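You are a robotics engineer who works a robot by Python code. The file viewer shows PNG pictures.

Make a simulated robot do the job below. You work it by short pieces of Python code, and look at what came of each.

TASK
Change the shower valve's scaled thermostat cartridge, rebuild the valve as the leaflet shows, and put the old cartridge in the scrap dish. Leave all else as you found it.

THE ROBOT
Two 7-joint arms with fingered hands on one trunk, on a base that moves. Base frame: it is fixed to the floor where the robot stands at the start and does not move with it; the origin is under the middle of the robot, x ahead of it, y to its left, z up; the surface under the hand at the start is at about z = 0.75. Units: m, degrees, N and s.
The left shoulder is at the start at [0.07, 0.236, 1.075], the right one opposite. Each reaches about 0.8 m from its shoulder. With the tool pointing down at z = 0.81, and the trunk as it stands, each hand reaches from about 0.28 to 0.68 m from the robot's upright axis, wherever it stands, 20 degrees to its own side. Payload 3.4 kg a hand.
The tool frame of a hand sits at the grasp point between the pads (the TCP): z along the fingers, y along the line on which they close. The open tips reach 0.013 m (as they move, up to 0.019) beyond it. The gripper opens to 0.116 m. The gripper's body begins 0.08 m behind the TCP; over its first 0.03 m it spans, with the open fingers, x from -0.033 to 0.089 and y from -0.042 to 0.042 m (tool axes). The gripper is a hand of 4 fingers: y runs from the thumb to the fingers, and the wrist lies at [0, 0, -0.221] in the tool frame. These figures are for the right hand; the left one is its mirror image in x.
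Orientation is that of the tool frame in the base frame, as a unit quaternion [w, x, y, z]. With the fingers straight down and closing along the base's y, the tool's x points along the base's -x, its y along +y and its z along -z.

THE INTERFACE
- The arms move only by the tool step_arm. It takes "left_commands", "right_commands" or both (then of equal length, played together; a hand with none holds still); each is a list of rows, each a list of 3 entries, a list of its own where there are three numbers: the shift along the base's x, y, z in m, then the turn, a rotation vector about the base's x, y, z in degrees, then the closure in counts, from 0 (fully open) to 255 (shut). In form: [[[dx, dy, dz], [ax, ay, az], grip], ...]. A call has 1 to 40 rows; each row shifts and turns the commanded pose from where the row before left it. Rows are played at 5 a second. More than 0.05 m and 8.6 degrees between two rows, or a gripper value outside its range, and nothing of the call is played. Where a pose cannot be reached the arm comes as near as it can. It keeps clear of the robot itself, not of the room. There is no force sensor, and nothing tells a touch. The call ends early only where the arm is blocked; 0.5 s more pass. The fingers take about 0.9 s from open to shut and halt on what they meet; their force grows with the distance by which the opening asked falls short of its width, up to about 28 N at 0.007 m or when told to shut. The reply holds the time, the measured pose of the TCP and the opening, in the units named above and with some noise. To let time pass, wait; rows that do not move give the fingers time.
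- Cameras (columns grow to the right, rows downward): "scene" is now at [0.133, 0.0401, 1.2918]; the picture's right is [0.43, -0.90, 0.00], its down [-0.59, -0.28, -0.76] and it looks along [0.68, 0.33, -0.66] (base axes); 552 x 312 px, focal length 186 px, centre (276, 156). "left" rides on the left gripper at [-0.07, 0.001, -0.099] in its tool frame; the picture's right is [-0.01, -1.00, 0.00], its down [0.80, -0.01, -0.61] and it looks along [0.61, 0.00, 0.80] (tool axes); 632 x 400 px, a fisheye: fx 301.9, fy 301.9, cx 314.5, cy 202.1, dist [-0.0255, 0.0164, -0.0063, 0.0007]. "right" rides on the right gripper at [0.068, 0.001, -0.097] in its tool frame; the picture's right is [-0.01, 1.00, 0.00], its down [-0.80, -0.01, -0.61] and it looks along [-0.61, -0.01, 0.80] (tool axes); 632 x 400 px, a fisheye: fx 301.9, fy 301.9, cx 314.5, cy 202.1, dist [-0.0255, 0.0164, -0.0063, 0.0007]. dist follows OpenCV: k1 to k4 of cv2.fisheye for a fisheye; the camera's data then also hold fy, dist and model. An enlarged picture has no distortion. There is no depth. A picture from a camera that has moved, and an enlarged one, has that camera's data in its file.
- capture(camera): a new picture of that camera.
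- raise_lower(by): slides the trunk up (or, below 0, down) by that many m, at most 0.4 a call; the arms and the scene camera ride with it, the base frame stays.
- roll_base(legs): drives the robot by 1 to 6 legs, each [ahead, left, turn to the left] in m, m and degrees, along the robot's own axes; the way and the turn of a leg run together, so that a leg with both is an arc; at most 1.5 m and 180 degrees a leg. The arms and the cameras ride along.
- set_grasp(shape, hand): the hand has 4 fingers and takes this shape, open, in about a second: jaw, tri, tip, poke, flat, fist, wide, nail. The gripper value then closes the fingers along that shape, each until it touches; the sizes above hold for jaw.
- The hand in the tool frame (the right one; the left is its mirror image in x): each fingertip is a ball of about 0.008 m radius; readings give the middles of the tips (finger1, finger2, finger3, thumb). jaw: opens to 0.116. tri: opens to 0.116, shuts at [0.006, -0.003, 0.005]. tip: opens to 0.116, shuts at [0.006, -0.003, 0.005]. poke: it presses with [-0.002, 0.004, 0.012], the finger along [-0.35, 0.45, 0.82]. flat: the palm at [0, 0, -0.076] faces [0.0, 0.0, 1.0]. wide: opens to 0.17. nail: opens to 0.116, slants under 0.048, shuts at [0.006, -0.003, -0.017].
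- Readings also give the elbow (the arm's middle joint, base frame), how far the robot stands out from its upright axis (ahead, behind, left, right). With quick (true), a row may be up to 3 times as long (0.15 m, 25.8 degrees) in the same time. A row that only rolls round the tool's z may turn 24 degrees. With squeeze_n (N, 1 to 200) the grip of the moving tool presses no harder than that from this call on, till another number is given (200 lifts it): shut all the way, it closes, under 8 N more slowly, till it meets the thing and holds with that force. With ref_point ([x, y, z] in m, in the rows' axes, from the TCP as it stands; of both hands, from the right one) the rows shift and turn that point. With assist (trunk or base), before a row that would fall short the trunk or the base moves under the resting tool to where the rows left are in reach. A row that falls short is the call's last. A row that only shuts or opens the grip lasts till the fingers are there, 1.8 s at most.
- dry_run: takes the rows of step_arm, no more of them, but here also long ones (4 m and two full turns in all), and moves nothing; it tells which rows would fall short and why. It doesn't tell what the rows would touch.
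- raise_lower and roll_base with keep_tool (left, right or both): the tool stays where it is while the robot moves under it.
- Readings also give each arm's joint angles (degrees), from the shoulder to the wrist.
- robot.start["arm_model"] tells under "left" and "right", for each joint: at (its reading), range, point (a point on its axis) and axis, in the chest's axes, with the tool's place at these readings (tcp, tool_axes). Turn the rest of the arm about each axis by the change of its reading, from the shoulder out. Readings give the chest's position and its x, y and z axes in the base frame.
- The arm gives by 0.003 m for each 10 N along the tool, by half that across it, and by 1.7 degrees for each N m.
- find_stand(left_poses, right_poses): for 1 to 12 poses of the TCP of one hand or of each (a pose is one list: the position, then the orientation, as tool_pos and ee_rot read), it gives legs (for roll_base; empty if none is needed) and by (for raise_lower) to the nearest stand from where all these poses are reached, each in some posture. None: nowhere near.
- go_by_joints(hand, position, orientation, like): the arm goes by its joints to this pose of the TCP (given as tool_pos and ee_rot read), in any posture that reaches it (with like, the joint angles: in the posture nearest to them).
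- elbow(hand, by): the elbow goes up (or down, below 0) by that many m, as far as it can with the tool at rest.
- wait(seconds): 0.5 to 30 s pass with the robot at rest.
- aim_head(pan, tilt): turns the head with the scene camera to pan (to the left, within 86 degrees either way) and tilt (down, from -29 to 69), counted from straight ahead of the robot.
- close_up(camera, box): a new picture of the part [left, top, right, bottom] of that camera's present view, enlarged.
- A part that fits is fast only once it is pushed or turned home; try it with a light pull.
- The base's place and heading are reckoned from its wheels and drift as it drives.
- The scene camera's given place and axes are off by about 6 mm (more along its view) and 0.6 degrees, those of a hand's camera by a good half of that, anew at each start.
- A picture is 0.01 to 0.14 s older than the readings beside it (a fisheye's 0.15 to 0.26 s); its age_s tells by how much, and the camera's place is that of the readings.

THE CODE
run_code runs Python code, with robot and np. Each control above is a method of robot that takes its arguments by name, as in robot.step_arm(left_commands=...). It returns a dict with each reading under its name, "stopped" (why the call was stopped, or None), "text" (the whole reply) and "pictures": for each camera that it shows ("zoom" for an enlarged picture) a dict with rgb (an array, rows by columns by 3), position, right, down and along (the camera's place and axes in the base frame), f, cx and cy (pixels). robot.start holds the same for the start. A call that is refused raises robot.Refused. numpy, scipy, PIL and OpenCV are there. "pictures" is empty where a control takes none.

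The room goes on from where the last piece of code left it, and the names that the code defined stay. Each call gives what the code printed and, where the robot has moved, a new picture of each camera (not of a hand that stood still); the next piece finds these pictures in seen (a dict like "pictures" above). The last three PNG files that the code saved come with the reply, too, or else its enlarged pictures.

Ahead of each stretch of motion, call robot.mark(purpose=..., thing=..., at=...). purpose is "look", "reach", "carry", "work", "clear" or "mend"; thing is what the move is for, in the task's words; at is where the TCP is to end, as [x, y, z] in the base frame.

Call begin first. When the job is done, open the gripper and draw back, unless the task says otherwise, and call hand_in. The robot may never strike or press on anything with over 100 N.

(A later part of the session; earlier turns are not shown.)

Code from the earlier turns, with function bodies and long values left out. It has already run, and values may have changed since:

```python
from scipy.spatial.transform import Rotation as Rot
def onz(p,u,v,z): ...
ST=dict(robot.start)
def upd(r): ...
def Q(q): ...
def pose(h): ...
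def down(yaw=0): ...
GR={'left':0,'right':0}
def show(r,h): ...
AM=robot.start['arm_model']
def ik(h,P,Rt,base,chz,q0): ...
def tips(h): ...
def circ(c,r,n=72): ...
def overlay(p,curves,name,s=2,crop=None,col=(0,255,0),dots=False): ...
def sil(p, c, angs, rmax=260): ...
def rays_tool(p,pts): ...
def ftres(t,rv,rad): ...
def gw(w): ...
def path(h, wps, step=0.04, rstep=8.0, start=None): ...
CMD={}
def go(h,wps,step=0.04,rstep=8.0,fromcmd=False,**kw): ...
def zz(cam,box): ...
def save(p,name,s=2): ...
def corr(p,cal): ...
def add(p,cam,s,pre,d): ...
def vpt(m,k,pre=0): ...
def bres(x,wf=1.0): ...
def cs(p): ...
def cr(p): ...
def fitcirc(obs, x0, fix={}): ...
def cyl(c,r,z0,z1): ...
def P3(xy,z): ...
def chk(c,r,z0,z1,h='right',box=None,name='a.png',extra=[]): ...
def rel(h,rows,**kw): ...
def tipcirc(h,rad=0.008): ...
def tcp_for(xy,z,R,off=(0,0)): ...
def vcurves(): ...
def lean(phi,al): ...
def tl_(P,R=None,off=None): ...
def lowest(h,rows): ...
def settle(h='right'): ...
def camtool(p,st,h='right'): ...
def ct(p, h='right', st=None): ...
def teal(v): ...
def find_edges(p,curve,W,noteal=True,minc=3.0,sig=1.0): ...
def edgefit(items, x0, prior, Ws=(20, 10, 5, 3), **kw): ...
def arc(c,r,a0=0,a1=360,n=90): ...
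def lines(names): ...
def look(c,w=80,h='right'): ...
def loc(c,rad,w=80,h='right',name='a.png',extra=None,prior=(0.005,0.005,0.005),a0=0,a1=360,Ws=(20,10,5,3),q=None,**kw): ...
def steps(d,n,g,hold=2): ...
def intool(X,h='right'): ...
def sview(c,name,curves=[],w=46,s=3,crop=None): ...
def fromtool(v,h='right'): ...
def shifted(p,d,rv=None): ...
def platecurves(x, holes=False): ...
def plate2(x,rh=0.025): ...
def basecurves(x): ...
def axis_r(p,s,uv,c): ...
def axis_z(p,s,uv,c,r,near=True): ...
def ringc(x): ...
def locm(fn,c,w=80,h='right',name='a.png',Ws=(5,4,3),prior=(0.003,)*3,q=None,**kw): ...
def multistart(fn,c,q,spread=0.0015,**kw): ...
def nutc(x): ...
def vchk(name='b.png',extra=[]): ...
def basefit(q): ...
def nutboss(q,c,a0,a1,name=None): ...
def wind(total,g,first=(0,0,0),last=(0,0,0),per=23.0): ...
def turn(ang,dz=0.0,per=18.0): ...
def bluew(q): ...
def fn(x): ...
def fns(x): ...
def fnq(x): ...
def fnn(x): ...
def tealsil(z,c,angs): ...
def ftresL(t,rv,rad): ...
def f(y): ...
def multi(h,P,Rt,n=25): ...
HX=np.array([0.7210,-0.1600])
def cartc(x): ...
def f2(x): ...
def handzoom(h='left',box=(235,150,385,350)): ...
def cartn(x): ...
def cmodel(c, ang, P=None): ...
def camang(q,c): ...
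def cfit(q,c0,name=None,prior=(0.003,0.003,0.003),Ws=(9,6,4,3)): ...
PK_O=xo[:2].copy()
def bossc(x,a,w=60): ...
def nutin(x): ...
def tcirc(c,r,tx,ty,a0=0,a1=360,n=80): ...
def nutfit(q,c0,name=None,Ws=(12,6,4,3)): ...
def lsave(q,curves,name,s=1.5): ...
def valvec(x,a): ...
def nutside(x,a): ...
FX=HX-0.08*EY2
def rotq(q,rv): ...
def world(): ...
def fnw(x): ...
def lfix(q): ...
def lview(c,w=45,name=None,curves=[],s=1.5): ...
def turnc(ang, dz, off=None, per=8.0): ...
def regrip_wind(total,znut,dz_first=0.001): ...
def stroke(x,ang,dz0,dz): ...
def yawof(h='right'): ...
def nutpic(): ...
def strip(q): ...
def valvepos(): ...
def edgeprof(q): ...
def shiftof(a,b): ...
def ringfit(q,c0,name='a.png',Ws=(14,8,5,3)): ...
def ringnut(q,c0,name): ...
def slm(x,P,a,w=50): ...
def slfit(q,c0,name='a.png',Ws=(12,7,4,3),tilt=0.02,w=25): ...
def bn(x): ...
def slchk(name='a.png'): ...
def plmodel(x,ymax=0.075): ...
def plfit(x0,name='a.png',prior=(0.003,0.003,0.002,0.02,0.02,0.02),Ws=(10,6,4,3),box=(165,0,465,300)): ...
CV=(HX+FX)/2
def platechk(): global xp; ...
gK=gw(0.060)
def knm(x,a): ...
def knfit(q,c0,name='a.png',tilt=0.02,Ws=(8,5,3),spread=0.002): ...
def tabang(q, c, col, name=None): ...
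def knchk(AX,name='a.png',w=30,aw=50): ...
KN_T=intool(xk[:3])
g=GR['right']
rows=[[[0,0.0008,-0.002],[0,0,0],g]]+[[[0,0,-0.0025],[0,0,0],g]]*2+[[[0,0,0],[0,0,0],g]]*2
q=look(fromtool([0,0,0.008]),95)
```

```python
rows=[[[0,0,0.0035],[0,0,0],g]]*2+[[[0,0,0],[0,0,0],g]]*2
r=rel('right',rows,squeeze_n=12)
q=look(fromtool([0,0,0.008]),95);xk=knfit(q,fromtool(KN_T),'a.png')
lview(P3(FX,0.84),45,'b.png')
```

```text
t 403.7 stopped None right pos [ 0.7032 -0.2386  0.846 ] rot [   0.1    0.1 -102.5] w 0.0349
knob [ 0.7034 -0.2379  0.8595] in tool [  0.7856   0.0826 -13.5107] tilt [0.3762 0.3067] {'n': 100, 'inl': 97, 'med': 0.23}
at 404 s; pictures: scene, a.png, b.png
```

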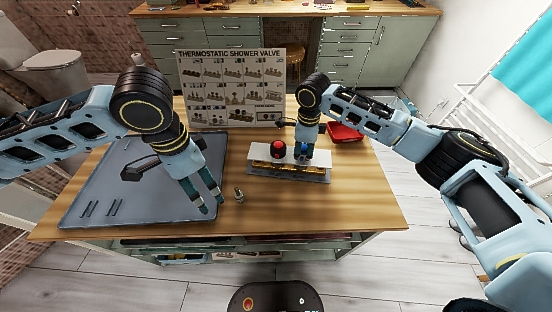

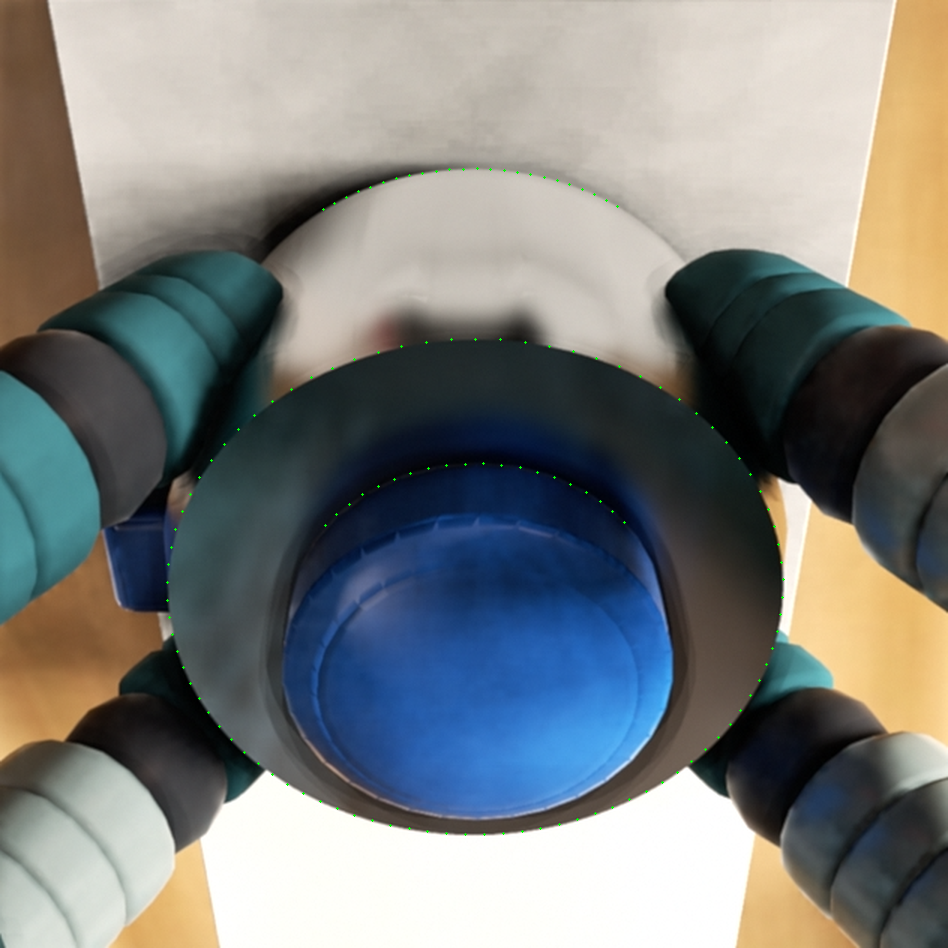

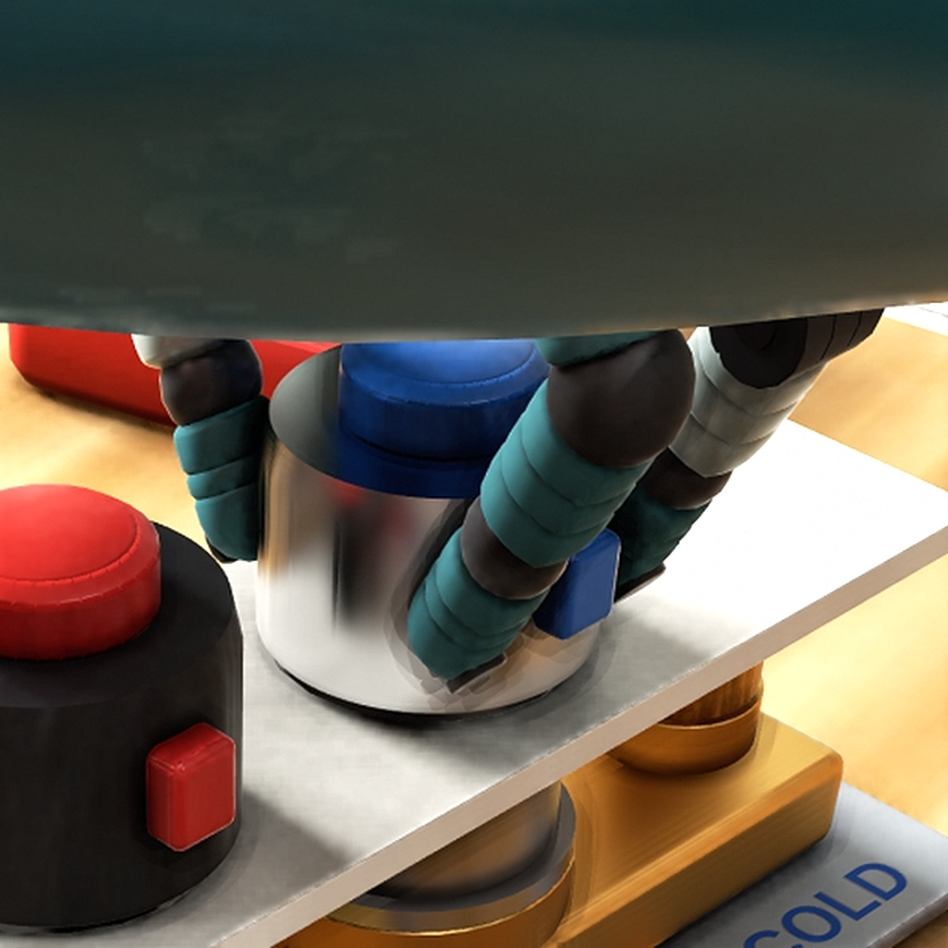

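```python
q0=lview(P3(FX,0.84),45,None)
rows=[[[0,0,0.002],[0,0,0],g]]+[[[0,0,0],[0,0,0],g]]*2
r=rel('right',rows,squeeze_n=12)
q=look(fromtool([0,0,0.008]),95);xk=knfit(q,fromtool(KN_T),'a.png')
q1=lview(P3(FX,0.84),45,'b.png')
import cv2
def shift(qa,qb,box):
    a=cv2.cvtColor(qa['rgb'],cv2.COLOR_RGB2GRAY).astype(np.float32);b=cv2.cvtColor(qb['rgb'],cv2.COLOR_RGB2GRAY).astype(np.float32)
    x0,y0,x1,y1=box;t=a[y0:y1,x0:x1];m=14
    res=cv2.matchTemplate(b[y0-m:y1+m,x0-m:x1+m],t,cv2.TM_CCOEFF_NORMED);_,v,_,l=cv2.minMaxLoc(res)
    return l[0]-m,l[1]-m,round(v,3)
print(q0['rgb'].shape,'knob',shift(q0,q1,(185,250,310,345)),'tab',shift(q0,q1,(378,370,425,435)),'red tab',shift(q0,q1,(85,470,175,580)),'finger',shift(q0,q1,(275,350,345,465)))
```

```text
t 404.4 stopped None right pos [ 0.7032 -0.2386  0.8463] rot [   0.1    0.1 -102.5] w 0.035
knob [ 0.7034 -0.2379  0.8596] in tool [  0.7776   0.0192 -13.25  ] tilt [0.3455 0.2701] {'n': 102, 'inl': 100, 'med': 0.21}
(632, 632, 3) knob (-1, 2, 0.991) tab (0, 0, 0.969) red tab (1, 0, 0.694) finger (0, 0, 0.988)
at 404 s; pictures: scene, a.png, b.png
```

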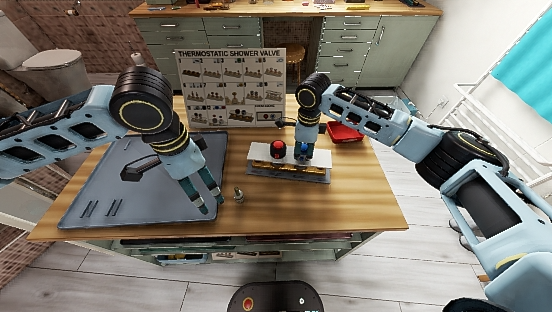

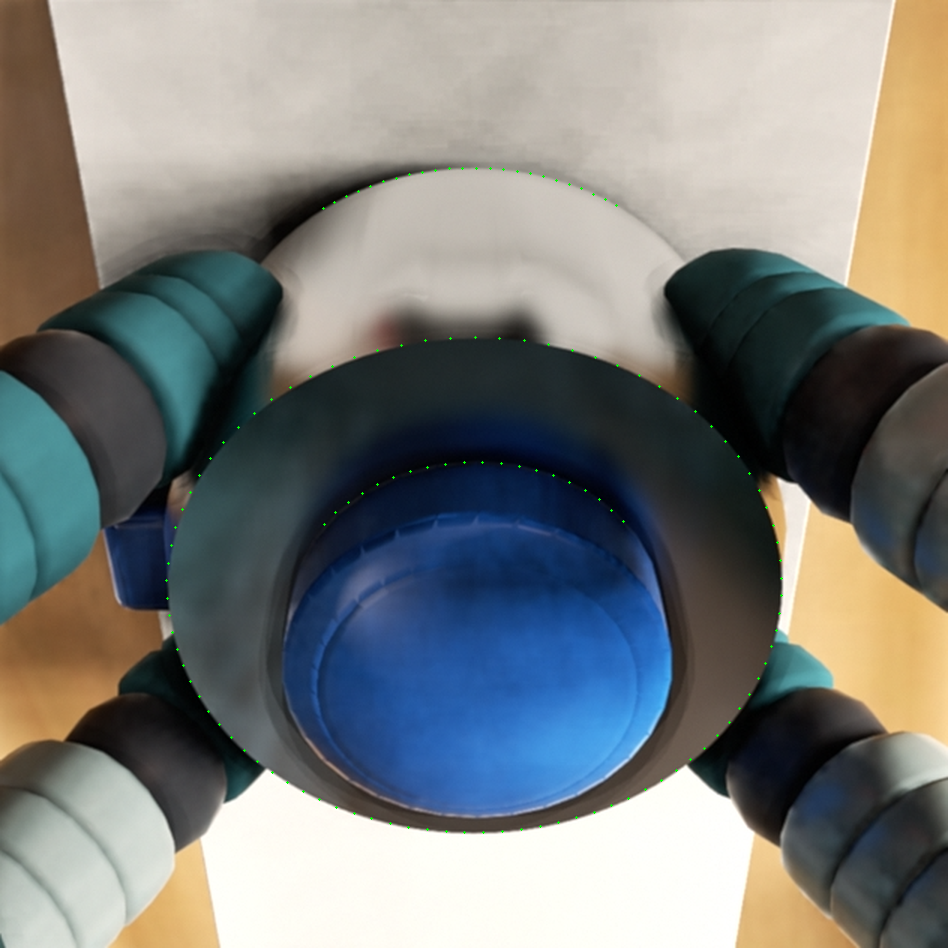

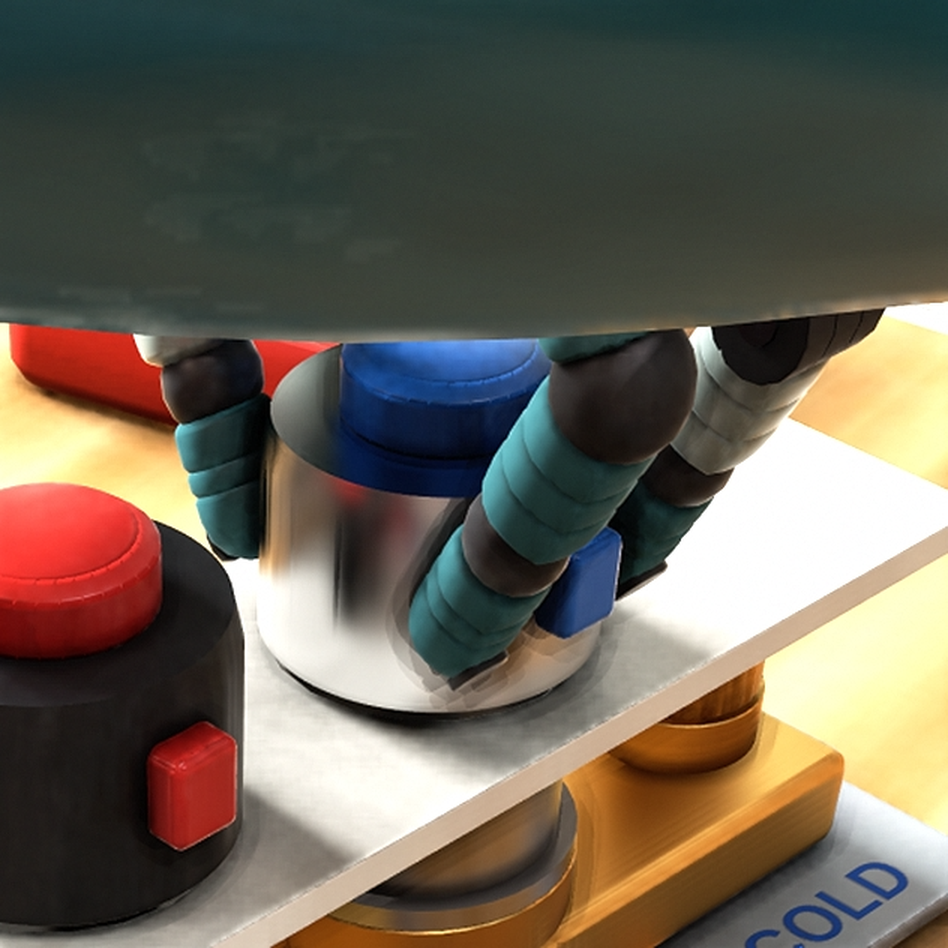

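```python
robot.mark(purpose='clear',thing='chrome FLOW knob',at=[0.7033,-0.2386,0.895])
rows=[[[0,0,-0.0024],[0,0,0],255],[[0,0,0],[0,0,0],gK],[[0,0,0.012],[0,0,0],gK],[[0,0,0.022],[0,0,0],gK],[[0,0,0.015],[0,0,0],gK]]
r=rel('right',rows)
q=look(P3(FX,0.86),95);xk=knfit(q,P3(FX,0.8595),'a.png')
lview(P3(CV,0.84),60,'b.png')
```

```text
t 406.8 stopped None right pos [ 0.7053 -0.2389  0.8943] rot [   0.3    0.1 -102.5] w 0.06
knob [ 0.7041 -0.2378  0.8601] in tool [ 0.7067 -1.4481 34.1722] tilt [0.3019 0.5487] {'n': 124, 'inl': 123, 'med': 0.16}
at 407 s; pictures: scene, right, a.png, b.png
```

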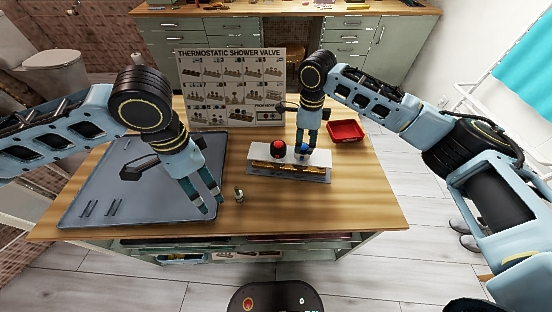

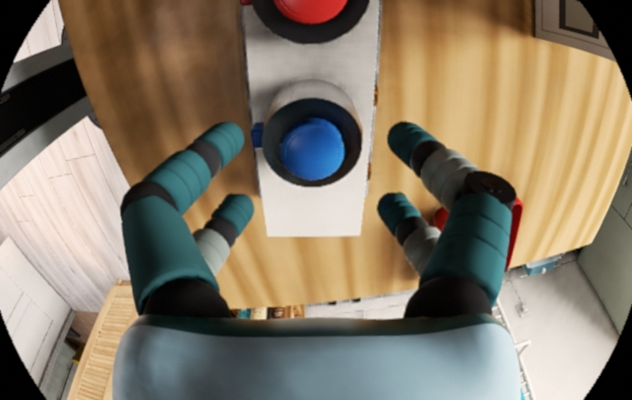

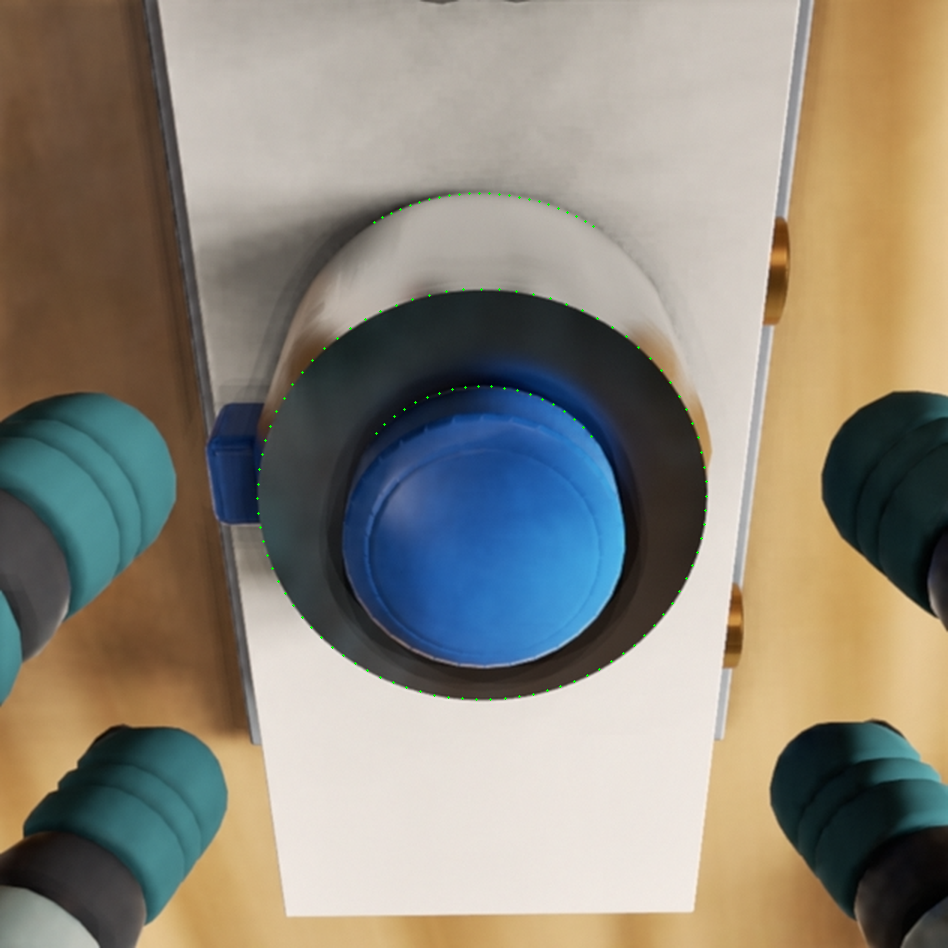

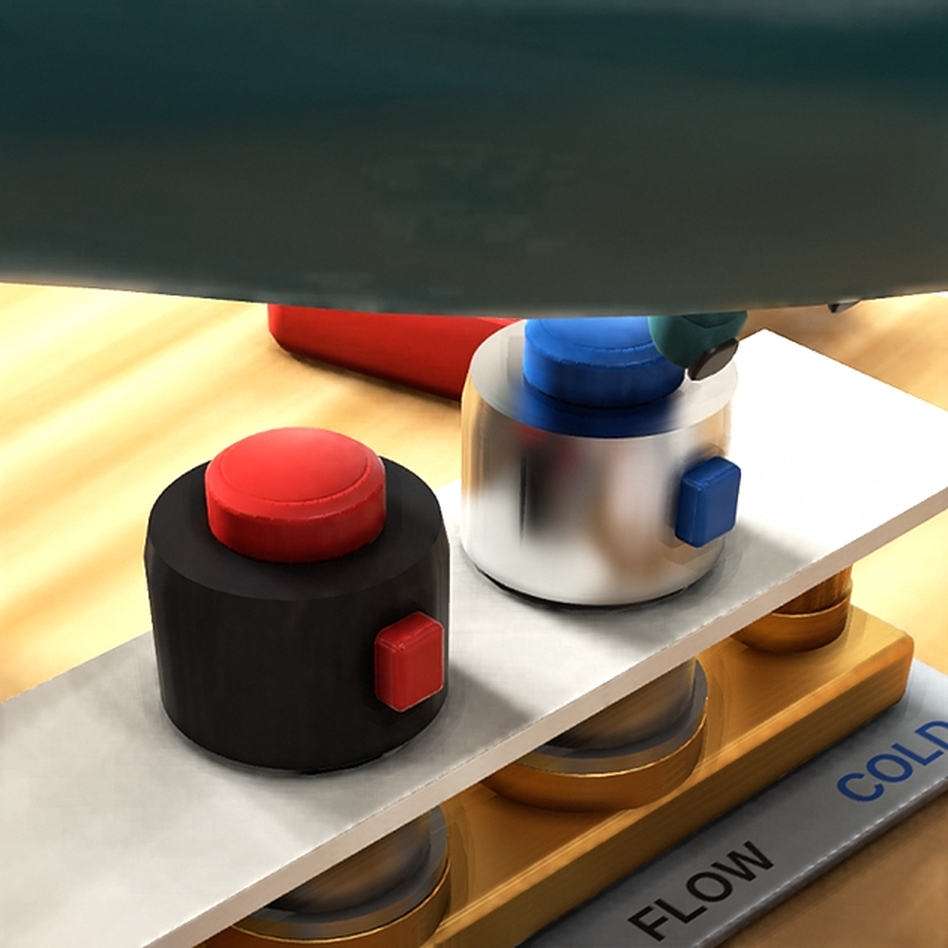

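```python
p,R=pose('right');xh=R.apply([1,0,0]);xh[2]=0;xh/=np.linalg.norm(xh)
RC=down(-102.5)
pb=P3(FX,0)+0.019*xh; pr=P3(HX,0)-0.019*xh
robot.mark(purpose='work',thing='blue cap',at=[float(pb[0]),float(pb[1]),0.883])
gS=gw(0.001)
r=go('right',[(pb+[0,0,0.893],RC,gS,3),(pb+[0,0,0.887],RC,gS,1),(pb+[0,0,0.8805],RC,gS,2),(pb+[0,0,0.8805],RC,gS,2)],squeeze_n=15)
print(tips('right'))
lview(P3(CV,0.84),60,'b.png')
q=look(P3(FX,0.865),95);overlay(q,[arc(P3(FX,0.869),0.016)],'a.png',1.5,dots=True)
```

```text
t 409.0 stopped None right pos [ 0.7044 -0.2201  0.8826] rot [   0.    -0.1 -102.5] w 0.0017
   err mm [-3.2 -0.6  2.1] rows 8 chest [0.1869, -0.1124, 1.1246]
[[ 0.7145 -0.2034  0.8791]
 [ 0.7175 -0.2428  0.878 ]
 [ 0.6877 -0.2354  0.878 ]
 [ 0.7034 -0.2005  0.8794]]
at 409 s; pictures: scene, right, b.png, a.png
```

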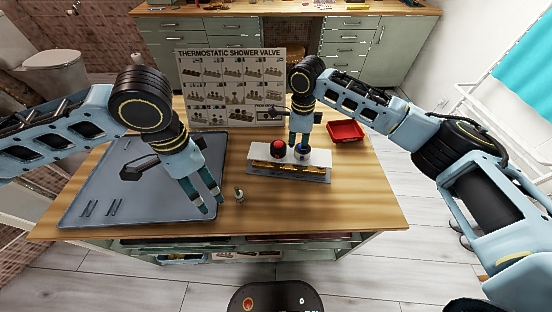

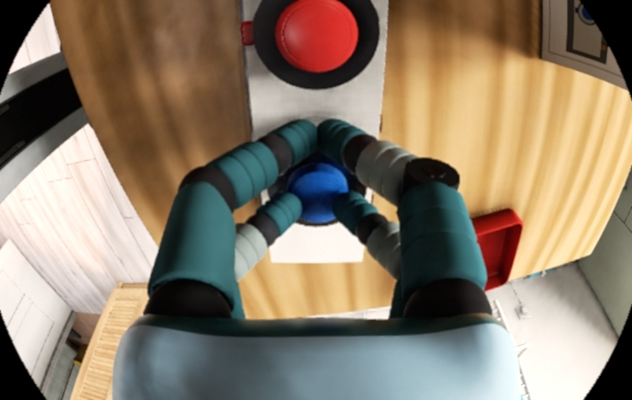

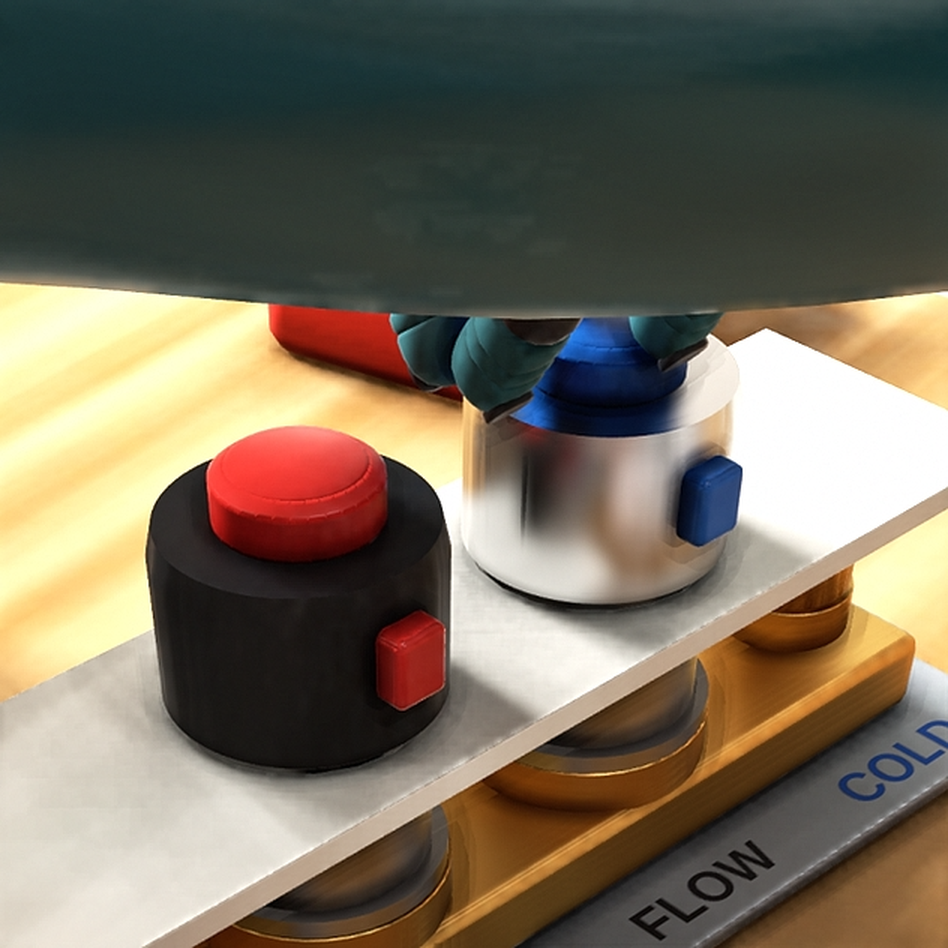

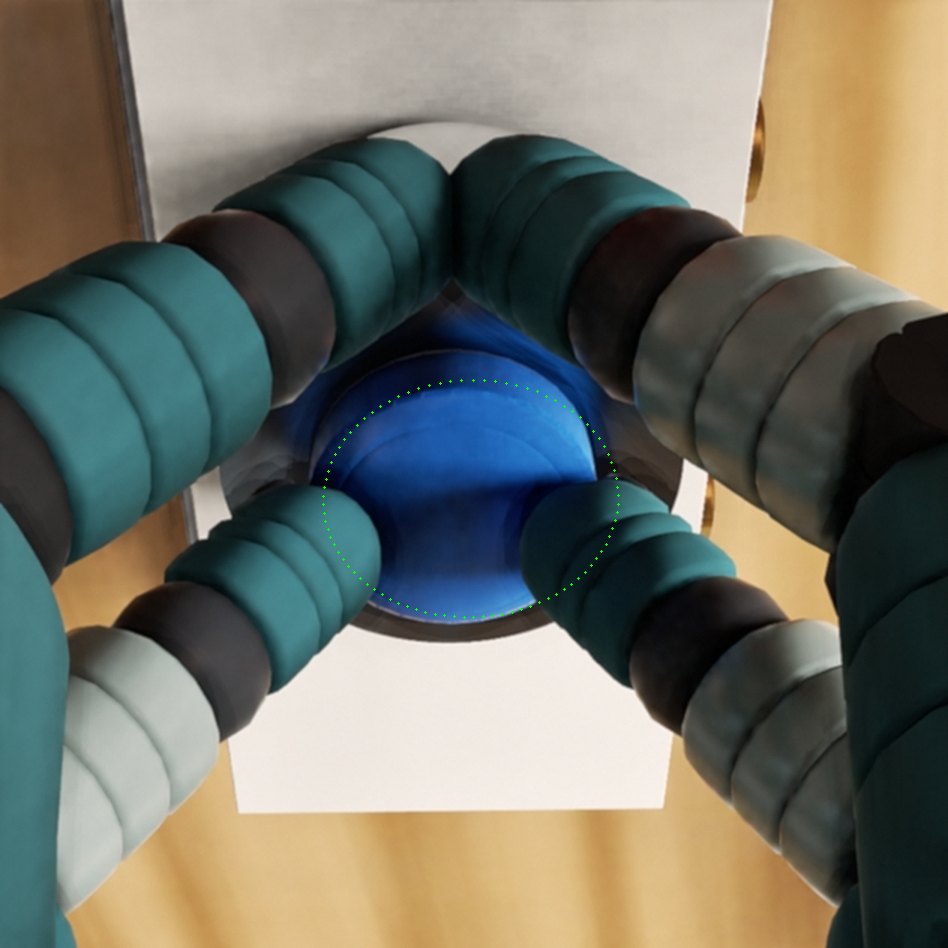

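```python
rows=[[[0,0,-0.002],[0,0,0],gS],[[0,0,0],[0,0,0],gS]]
r=rel('right',rows,squeeze_n=15)
print(tips('right'))
lview(P3(CV,0.84),60,'b.png')
```

```text
t 409.6 stopped None right pos [ 0.7044 -0.22    0.8825] rot [   0.    -0.3 -102.5] w 0.0028
[[ 0.713  -0.2024  0.8782]
 [ 0.7175 -0.2427  0.8779]
 [ 0.6877 -0.2353  0.8779]
 [ 0.7035 -0.1998  0.8784]]
at 410 s; pictures: scene, b.png
```

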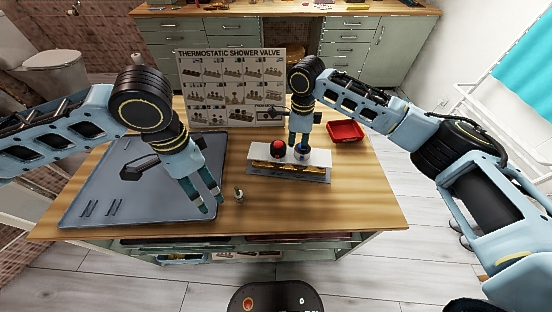

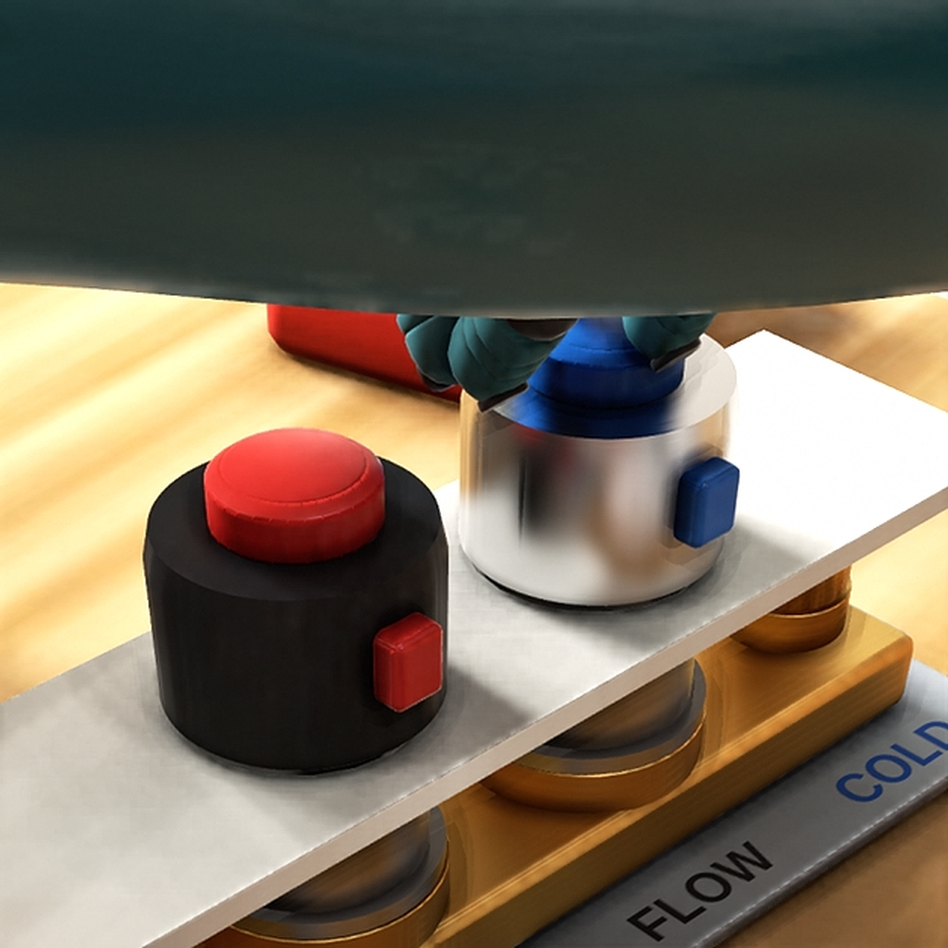

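```python
CMD['right']=(pb+[0,0,0.8785],RC)
robot.mark(purpose='work',thing='red cap',at=[float(pr[0]),float(pr[1]),0.884])
g1=gw(0.016);g2=gw(0.004)
r=go('right',[(pb+[0,0,0.884],RC,g1,1),(pb+[0,0,0.894],RC,g1,1),(pr+[0,0,0.895],RC,g2,3),(pr+[0,0,0.889],RC,g2,2),(pr+[0,0,0.8805],RC,g2,3),(pr+[0,0,0.8805],RC,g2,2)],fromcmd=True,squeeze_n=15)
print(tips('right'))
lview(P3(CV,0.84),60,'b.png')
q=look(P3(HX,0.865),95);overlay(q,[arc(P3(HX,0.869),0.016)],'a.png',1.5,dots=True)
```

```text
t 412.3 stopped None right pos [ 0.7162 -0.1769  0.8832] rot [   0.5    0.1 -102.6] w 0.0043
   err mm [-0.7  1.6  2.7] rows 12 chest [0.1861, -0.1119, 1.1253]
[[ 0.7305 -0.1604  0.8795]
 [ 0.7212 -0.1981  0.8792]
 [ 0.7019 -0.1929  0.8782]
 [ 0.7108 -0.1565  0.8793]]
at 412 s; pictures: scene, right, b.png, a.png
```

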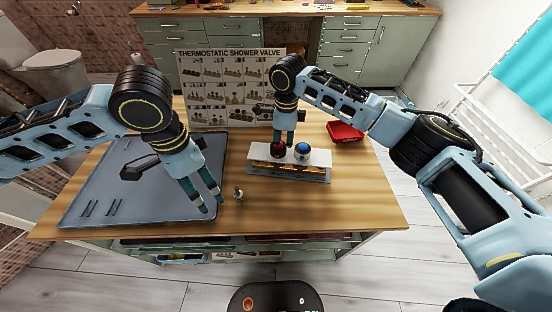

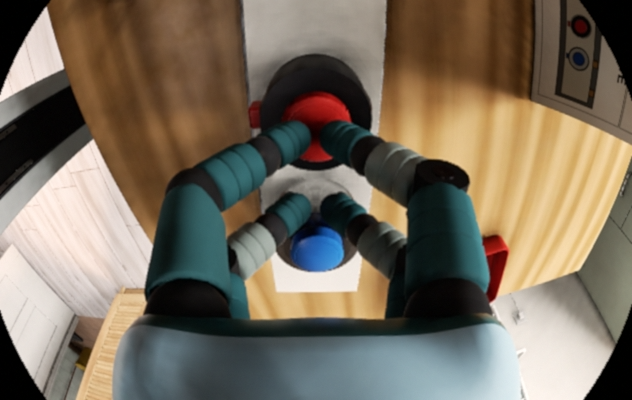

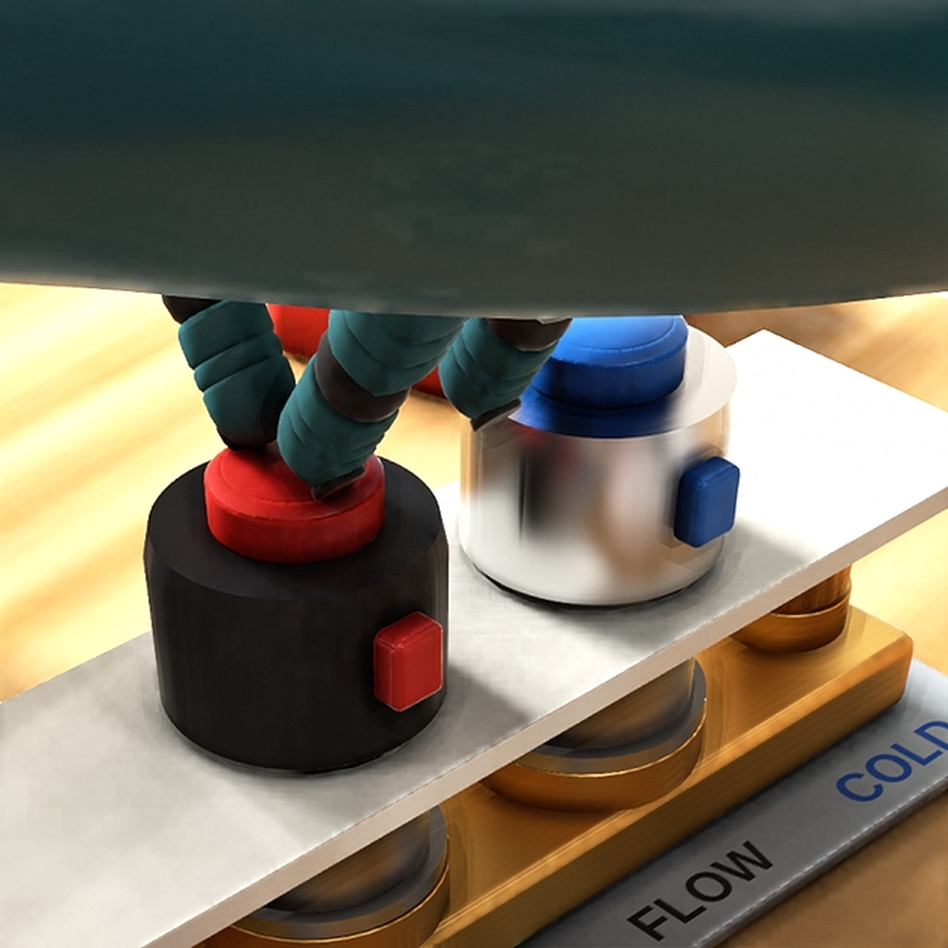

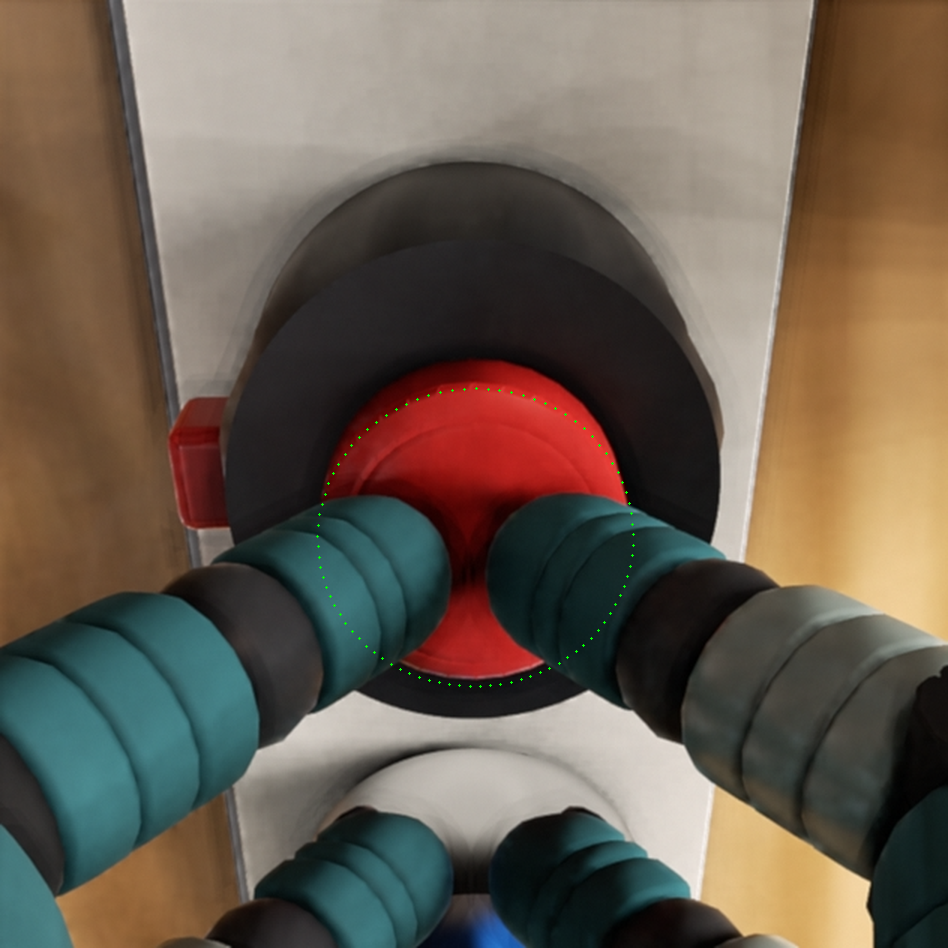

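```python
DC=np.array([0.855,-0.46,0.77])
qd=sview(DC,'a.png',[],w=34,s=2)
print(qd['rgb'].shape)
qc=sview(P3(PK_O,0.78),'b.png',[arc(P3(PK_O,0.782),0.0147),arc(P3(PK_O,0.7498),0.0147),P3(PK_O,0.822)],w=34,s=2)
print(ST['right_joint angles'],ST['left_joint angles'],ST['chest position'],ST['chest axes'],ST['trunk travel left (down, up)'])
```

```text
(312, 552, 3)
[76.1, 14.7, -72.8, 73.1, 72.9, -98.2, 65.5] [82.1, 54.6, -73.2, 129.6, 92.4, -100.8, -69.4] [0.1861, -0.1119, 1.1253] [[0.9994, -0.0349, -0.0021], [0.0349, 0.9994, -0.0006], [0.0021, 0.0005, 1.0]] [-0.632, 0.308]
at 412 s; pictures: a.png, b.png
```

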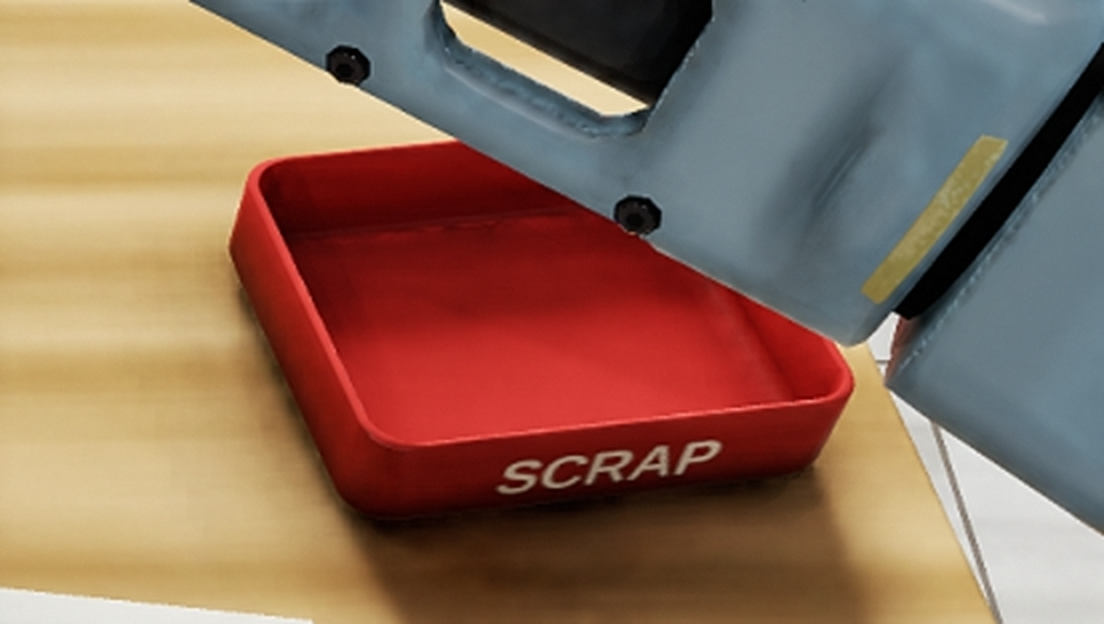

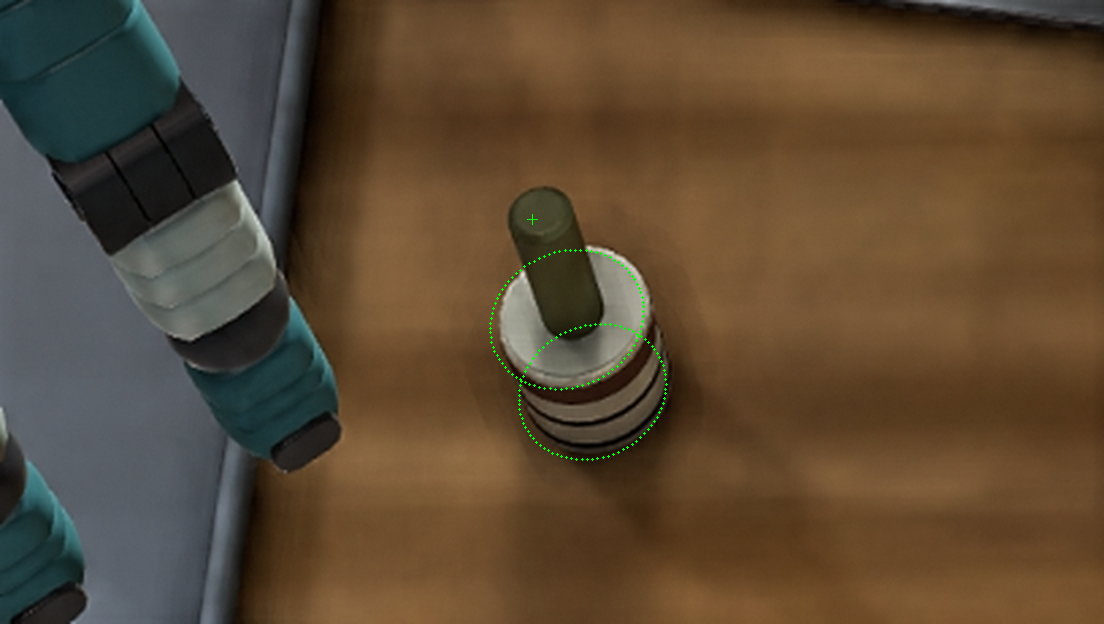

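```python
for z in (0.775,0.78,0.785):
    print(z,[np.round(onz(qd,u/2,v/2,z),4).tolist() for u,v in [(378,448),(862,398),(245,160),(600,425),(310,300),(360,148)]])
print('bottom',[np.round(onz(qd,u/2,v/2,0.7498),4).tolist() for u,v in [(380,520),(600,498),(800,472),(290,385)]])
def dry(h,wps,**kw):
    rows,g,end=path(h,wps,0.12,25.0)
    r=robot.dry_run(**{h+'_commands':rows},**kw);print(len(rows),r['text'][:700]);return r
for yw in (-102.5,-130,-160):
    for D in ((0.83,-0.45),(0.85,-0.46)):
        print('yaw',yw,D)
        dry('right',[(P3(PK_O,0.92),down(yw),None),(P3(PK_O,0.781),down(yw),None),(P3(PK_O,0.93),down(yw),None),(P3(np.array(D),0.90),down(yw),None),(P3(np.array(D),0.785),down(yw),None)])
```

```text
0.775 [[0.81, -0.3966, 0.775], [0.8169, -0.5232, 0.775], [0.9175, -0.3904, 0.775], [0.8132, -0.4542, 0.775], [0.8629, -0.3937, 0.775], [0.9197, -0.4228, 0.775]]
0.78 [[0.8055, -0.3941, 0.78], [0.8123, -0.5195, 0.78], [0.912, -0.3879, 0.78], [0.8086, -0.4511, 0.78], [0.8579, -0.3911, 0.78], [0.9142, -0.42, 0.78]]
0.785 [[0.801, -0.3915, 0.785], [0.8078, -0.5158, 0.785], [0.9065, -0.3854, 0.785], [0.8041, -0.4481, 0.785], [0.8529, -0.3886, 0.785], [0.9086, -0.4172, 0.785]]
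bottom [[0.808, -0.4031, 0.7498], [0.8108, -0.4615, 0.7498], [0.8155, -0.516, 0.7498], [0.857, -0.3927, 0.7498]]
yaw -102.5 (0.83, -0.45)
12 right hand would fall short: row 11, 12 (row 11: the arm is stretched; short by 0.016 m and 0.0 degrees; no clear posture reaches the last pose from here; it does with the base 0.1 m ahead and 0.0 to the left; it does with the tool turned by [16.0, -25.0, 0.0] degrees about the base axes; with assist the robot looks for a place from which the rows are in reach)
right fingertips at the last pose, as now bent (base frame): [[0.843, -0.434, 0.777], [0.835, -0.472, 0.778], [0.815, -0.467, 0.777], [0.824, -0.43, 0.777]]
yaw -102.5 (0.85, -0.46)
12 right hand would fall short: row 11, 12 (row 11: the arm is stretched; short by 0.052 m and 0.0 degrees; no clear posture reaches the last pose from here; it does with the base 0.1 m ahead and 0.0 to the left; it does with the tool turned by [-7.0, -29.0, 0.0] degrees about the base axes; with assist the robot looks for a place from which the rows are in reach)
right fingertips at the last pose, as now bent (base frame): [[0.863, -0.444, 0.777], [0.855, -0.482, 0.778], [0.835, -0.477, 0.777], [0.844, -0.44, 0.777]]
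yaw -130 (0.83, -0.45)
12 right hand would fall short: row 11, 12 (row 11: the arm is stretched; short by 0.018 m and 0.0 degrees; no clear posture reaches the last pose from here; it does with the base 0.1 m ahead and 0.0 to the left; it does with the tool turned by [3.0, -30.0, 0.0] degrees about the base axes; with assist the robot looks for a place from which the rows are in reach)
right fingertips at the last pose, as now bent (base frame): [[0.849, -0.443, 0.777], [0.825, -0.472, 0.778], [0.809, -0.459, 0.777], [0.834, -0.431, 0.777]]
yaw -130 (0.85, -0.46)
12 right hand would fall short: row 11, 12 (row 11: the arm is stretched; short by 0.053 m and 0.0 degrees; no clear posture reaches the last pose from here; it does with the base 0.1 m ahead and 0.0 to the left; it does with the tool turned by [3.0, -30.0, 0.0] degrees about the base axes; with assist the robot looks for a place from which the rows are in reach)
right fingertips at the last pose, as now bent (base frame): [[0.869, -0.453, 0.777], [0.845, -0.482, 0.778], [0.829, -0.469, 0.777], [0.854, -0.441, 0.777]]
yaw -160 (0.83, -0.45)
13 right hand would fall short: row 12, 13 (row 12: the arm is stretched; short by 0.018 m and 0.0 degrees; no clear posture reaches the last pose from here; it does with the base 0.1 m ahead and 0.0 to the left; it does with the tool turned by [10.0, -28.0, 0.0] degrees about the base axes; with assist the robot looks for a place from which the rows are in reach)
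right fingertips at the last pose, as now bent (base frame): [[0.85, -0.454, 0.778], [0.815, -0.467, 0.778], [0.808, -0.448, 0.777], [0.844, -0.436, 0.778]]
yaw -160 (0.85, -0.46)
13 right hand would fall short: row 12, 13 (row 12: the arm is stretched; short by 0.052 m and 0.0 degrees; no clear posture reaches the last pose from here; it does with the base 0.1 m ahead and 0.0 to the left; it does with the tool turned by [-13.0, -27.0, 0.0] degrees about the base axes; with assist the robot looks for a place from which the rows are in reach)
right fingertips at the last pose, as now bent (base frame): [[0.87, -0.464, 0.778], [0.835, -0.477, 0.778], [0.828, -0.458, 0.777], [0.864, -0.446, 0.778]]
at 412 s; pictures: scene
```

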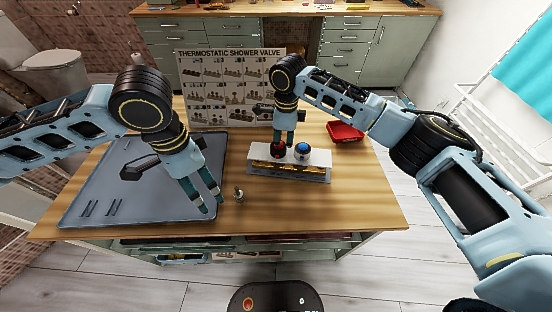

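```python
def leanR(yaw,al,phi=-10):
    d=np.array([np.cos(np.radians(phi)),np.sin(np.radians(phi)),0]);ax=np.cross([0,0,-1],d)
    return Rot.from_rotvec(ax*np.radians(al))*down(yaw)
print(leanR(-102.5,15).apply([0,0,1]),ST['stands out'],ST['robot x, y, heading'])
b=ST['robot x, y, heading'];q0=np.array(ST['right_joint angles'],float)
print(AM['right']['range'])
for al in (10,13,16,20):
    for D in ((0.855,-0.445),):
        Rl=leanR(-102.5,al);print('lean',al,D,ik('right',P3(np.array(D),0.785),Rl,b,1.125,q0))
        dry('right',[(P3(PK_O,0.92),down(-102.5),None),(P3(PK_O,0.781),down(-102.5),None),(P3(PK_O,0.93),down(-102.5),None),(P3(np.array(D)-[0.02,0],0.88),Rl,None),(P3(np.array(D),0.785),Rl,None)])
print(ik('right',P3(PK_O,0.781),down(-102.5),b,1.125,q0))
dry('left',[(np.array([0.50,0.27,1.0]),down(100),None)])
```

```text
[ 0.2549 -0.0449 -0.9659] [0.589, 0.263, 0.511, 0.351] [0.1874, -0.1082, -1.9]
[[-66.0, 170.0], [-23.0, 147.0], [-147.0, 147.0], [2.0, 144.0], [-164.0, 164.0], [-115.0, 115.0], [-172.0, 172.0]]
lean 10 (0.855, -0.445) (array([ 76.,  13., -69.,  11.,  69., -68.,   9.]), 5.2)
12 right hand would fall short: row 12 (row 12: the arm is stretched; short by 0.023 m and 0.0 degrees; the last pose is in reach with the trunk moved by -0.1 m; with assist the robot looks for a place from which the rows are in reach)
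right fingertips at the last pose, as now bent (base frame): [[0.869, -0.43, 0.779], [0.86, -0.467, 0.779], [0.841, -0.462, 0.775], [0.85, -0.425, 0.776]]
lean 13 (0.855, -0.445) (array([ 74.,  18., -73.,  22.,  71., -68.,  15.]), 0.0)
12 every row is in reach
right fingertips at the last pose, as now bent (base frame): [[0.869, -0.43, 0.78], [0.86, -0.467, 0.78], [0.842, -0.462, 0.774], [0.851, -0.426, 0.776]]
lean 16 (0.855, -0.445) (array([ 72.,  25., -74.,  36.,  68., -66.,  22.]), 0.0)
12 every row is in reach
right fingertips at the last pose, as now bent (base frame): [[0.869, -0.43, 0.781], [0.86, -0.467, 0.78], [0.842, -0.463, 0.774], [0.851, -0.426, 0.775]]
lean 20 (0.855, -0.445) (array([ 70.,  30., -75.,  46.,  66., -63.,  28.]), 0.0)
12 every row is in reach
right fingertips at the last pose, as now bent (base frame): [[0.869, -0.43, 0.781], [0.861, -0.467, 0.781], [0.842, -0.463, 0.773], [0.851, -0.426, 0.775]]
(array([ 64.,  -3., -83.,  76.,  63., -91.,  88.]), 0.0)
3 every row is in reach
left fingertips at the last pose, as now bent (base frame): [[0.433, 0.278, 0.995], [0.439, 0.241, 0.995], [0.569, 0.263, 0.994], [0.563, 0.301, 0.995]]
at 412 s; pictures: scene
```

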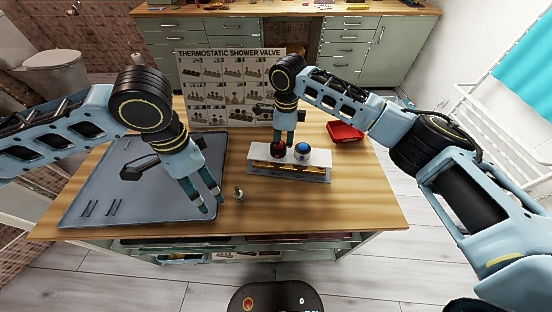

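```python
def both(wr,wl,**kw):
    rr,gr_,er=path('right',wr,start=CMD['right']);rl,gl,el=path('left',wl)
    n=max(len(rr),len(rl))
    rr+=[[[0,0,0],[0,0,0],gr_]]*(n-len(rr));rl+=[[[0,0,0],[0,0,0],gl]]*(n-len(rl))
    r=upd(robot.step_arm(left_commands=rl,right_commands=rr,**kw));GR['right']=gr_;GR['left']=gl;CMD['right']=er;CMD['left']=el
    show(r,'right');show(r,'left');print('err',(np.array(r['right_tool_pos'])-er[0])*1000);return r
r=go('right',[(pr+[0,0,0.879],RC,g2,1),(pr+[0,0,0.879],RC,g2,1)],fromcmd=True,squeeze_n=15)
PKO=np.array(PK_O)+np.array([0.0003,-0.0015])
robot.mark(purpose='reach',thing='old cartridge',at=[float(PKO[0]),float(PKO[1]),0.781])
gO=gw(0.045)
r=both([(pr+[0,0,0.889],RC,g2,1),(pr+[-0.003,0.004,0.91],RC,gw(0.01),1),(np.array([0.66,-0.105,0.915]),RC,gw(0.03),3),(P3(PKO,0.88),RC,gO,3),(P3(PKO,0.85),RC,gO,2),(P3(PKO,0.85),RC,gO,2)],
       [(np.array([0.50,0.27,1.0]),down(105),0,7)])
q=look(P3(PKO,0.795),60);xc=cfit(q,P3(PKO,0.782),'a.png')
sview(P3(CV,0.82),'b.png',[],w=50,s=2)
```

```text
t 412.8 stopped None right pos [ 0.716  -0.1768  0.8833] rot [   0.5    0.3 -102.6] w 0.0036
   err mm [-0.9  1.7  4.3] rows 2 chest [0.1855, -0.1118, 1.1253]
t 416.2 stopped None right pos [ 0.5948 -0.0235  0.8488] rot [   0.     0.1 -102.6] w 0.0429
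t 416.2 stopped None left pos [0.4997 0.2707 0.9992] rot [  0.3   0.3 105. ] w 0.1151
err [-1.1875  0.7584 -1.2   ]
cart [ 0.5971 -0.0257  0.7807] {'n': 114, 'inl': 94, 'med': 0.47}
at 416 s; pictures: scene, right, left, a.png, b.png
```

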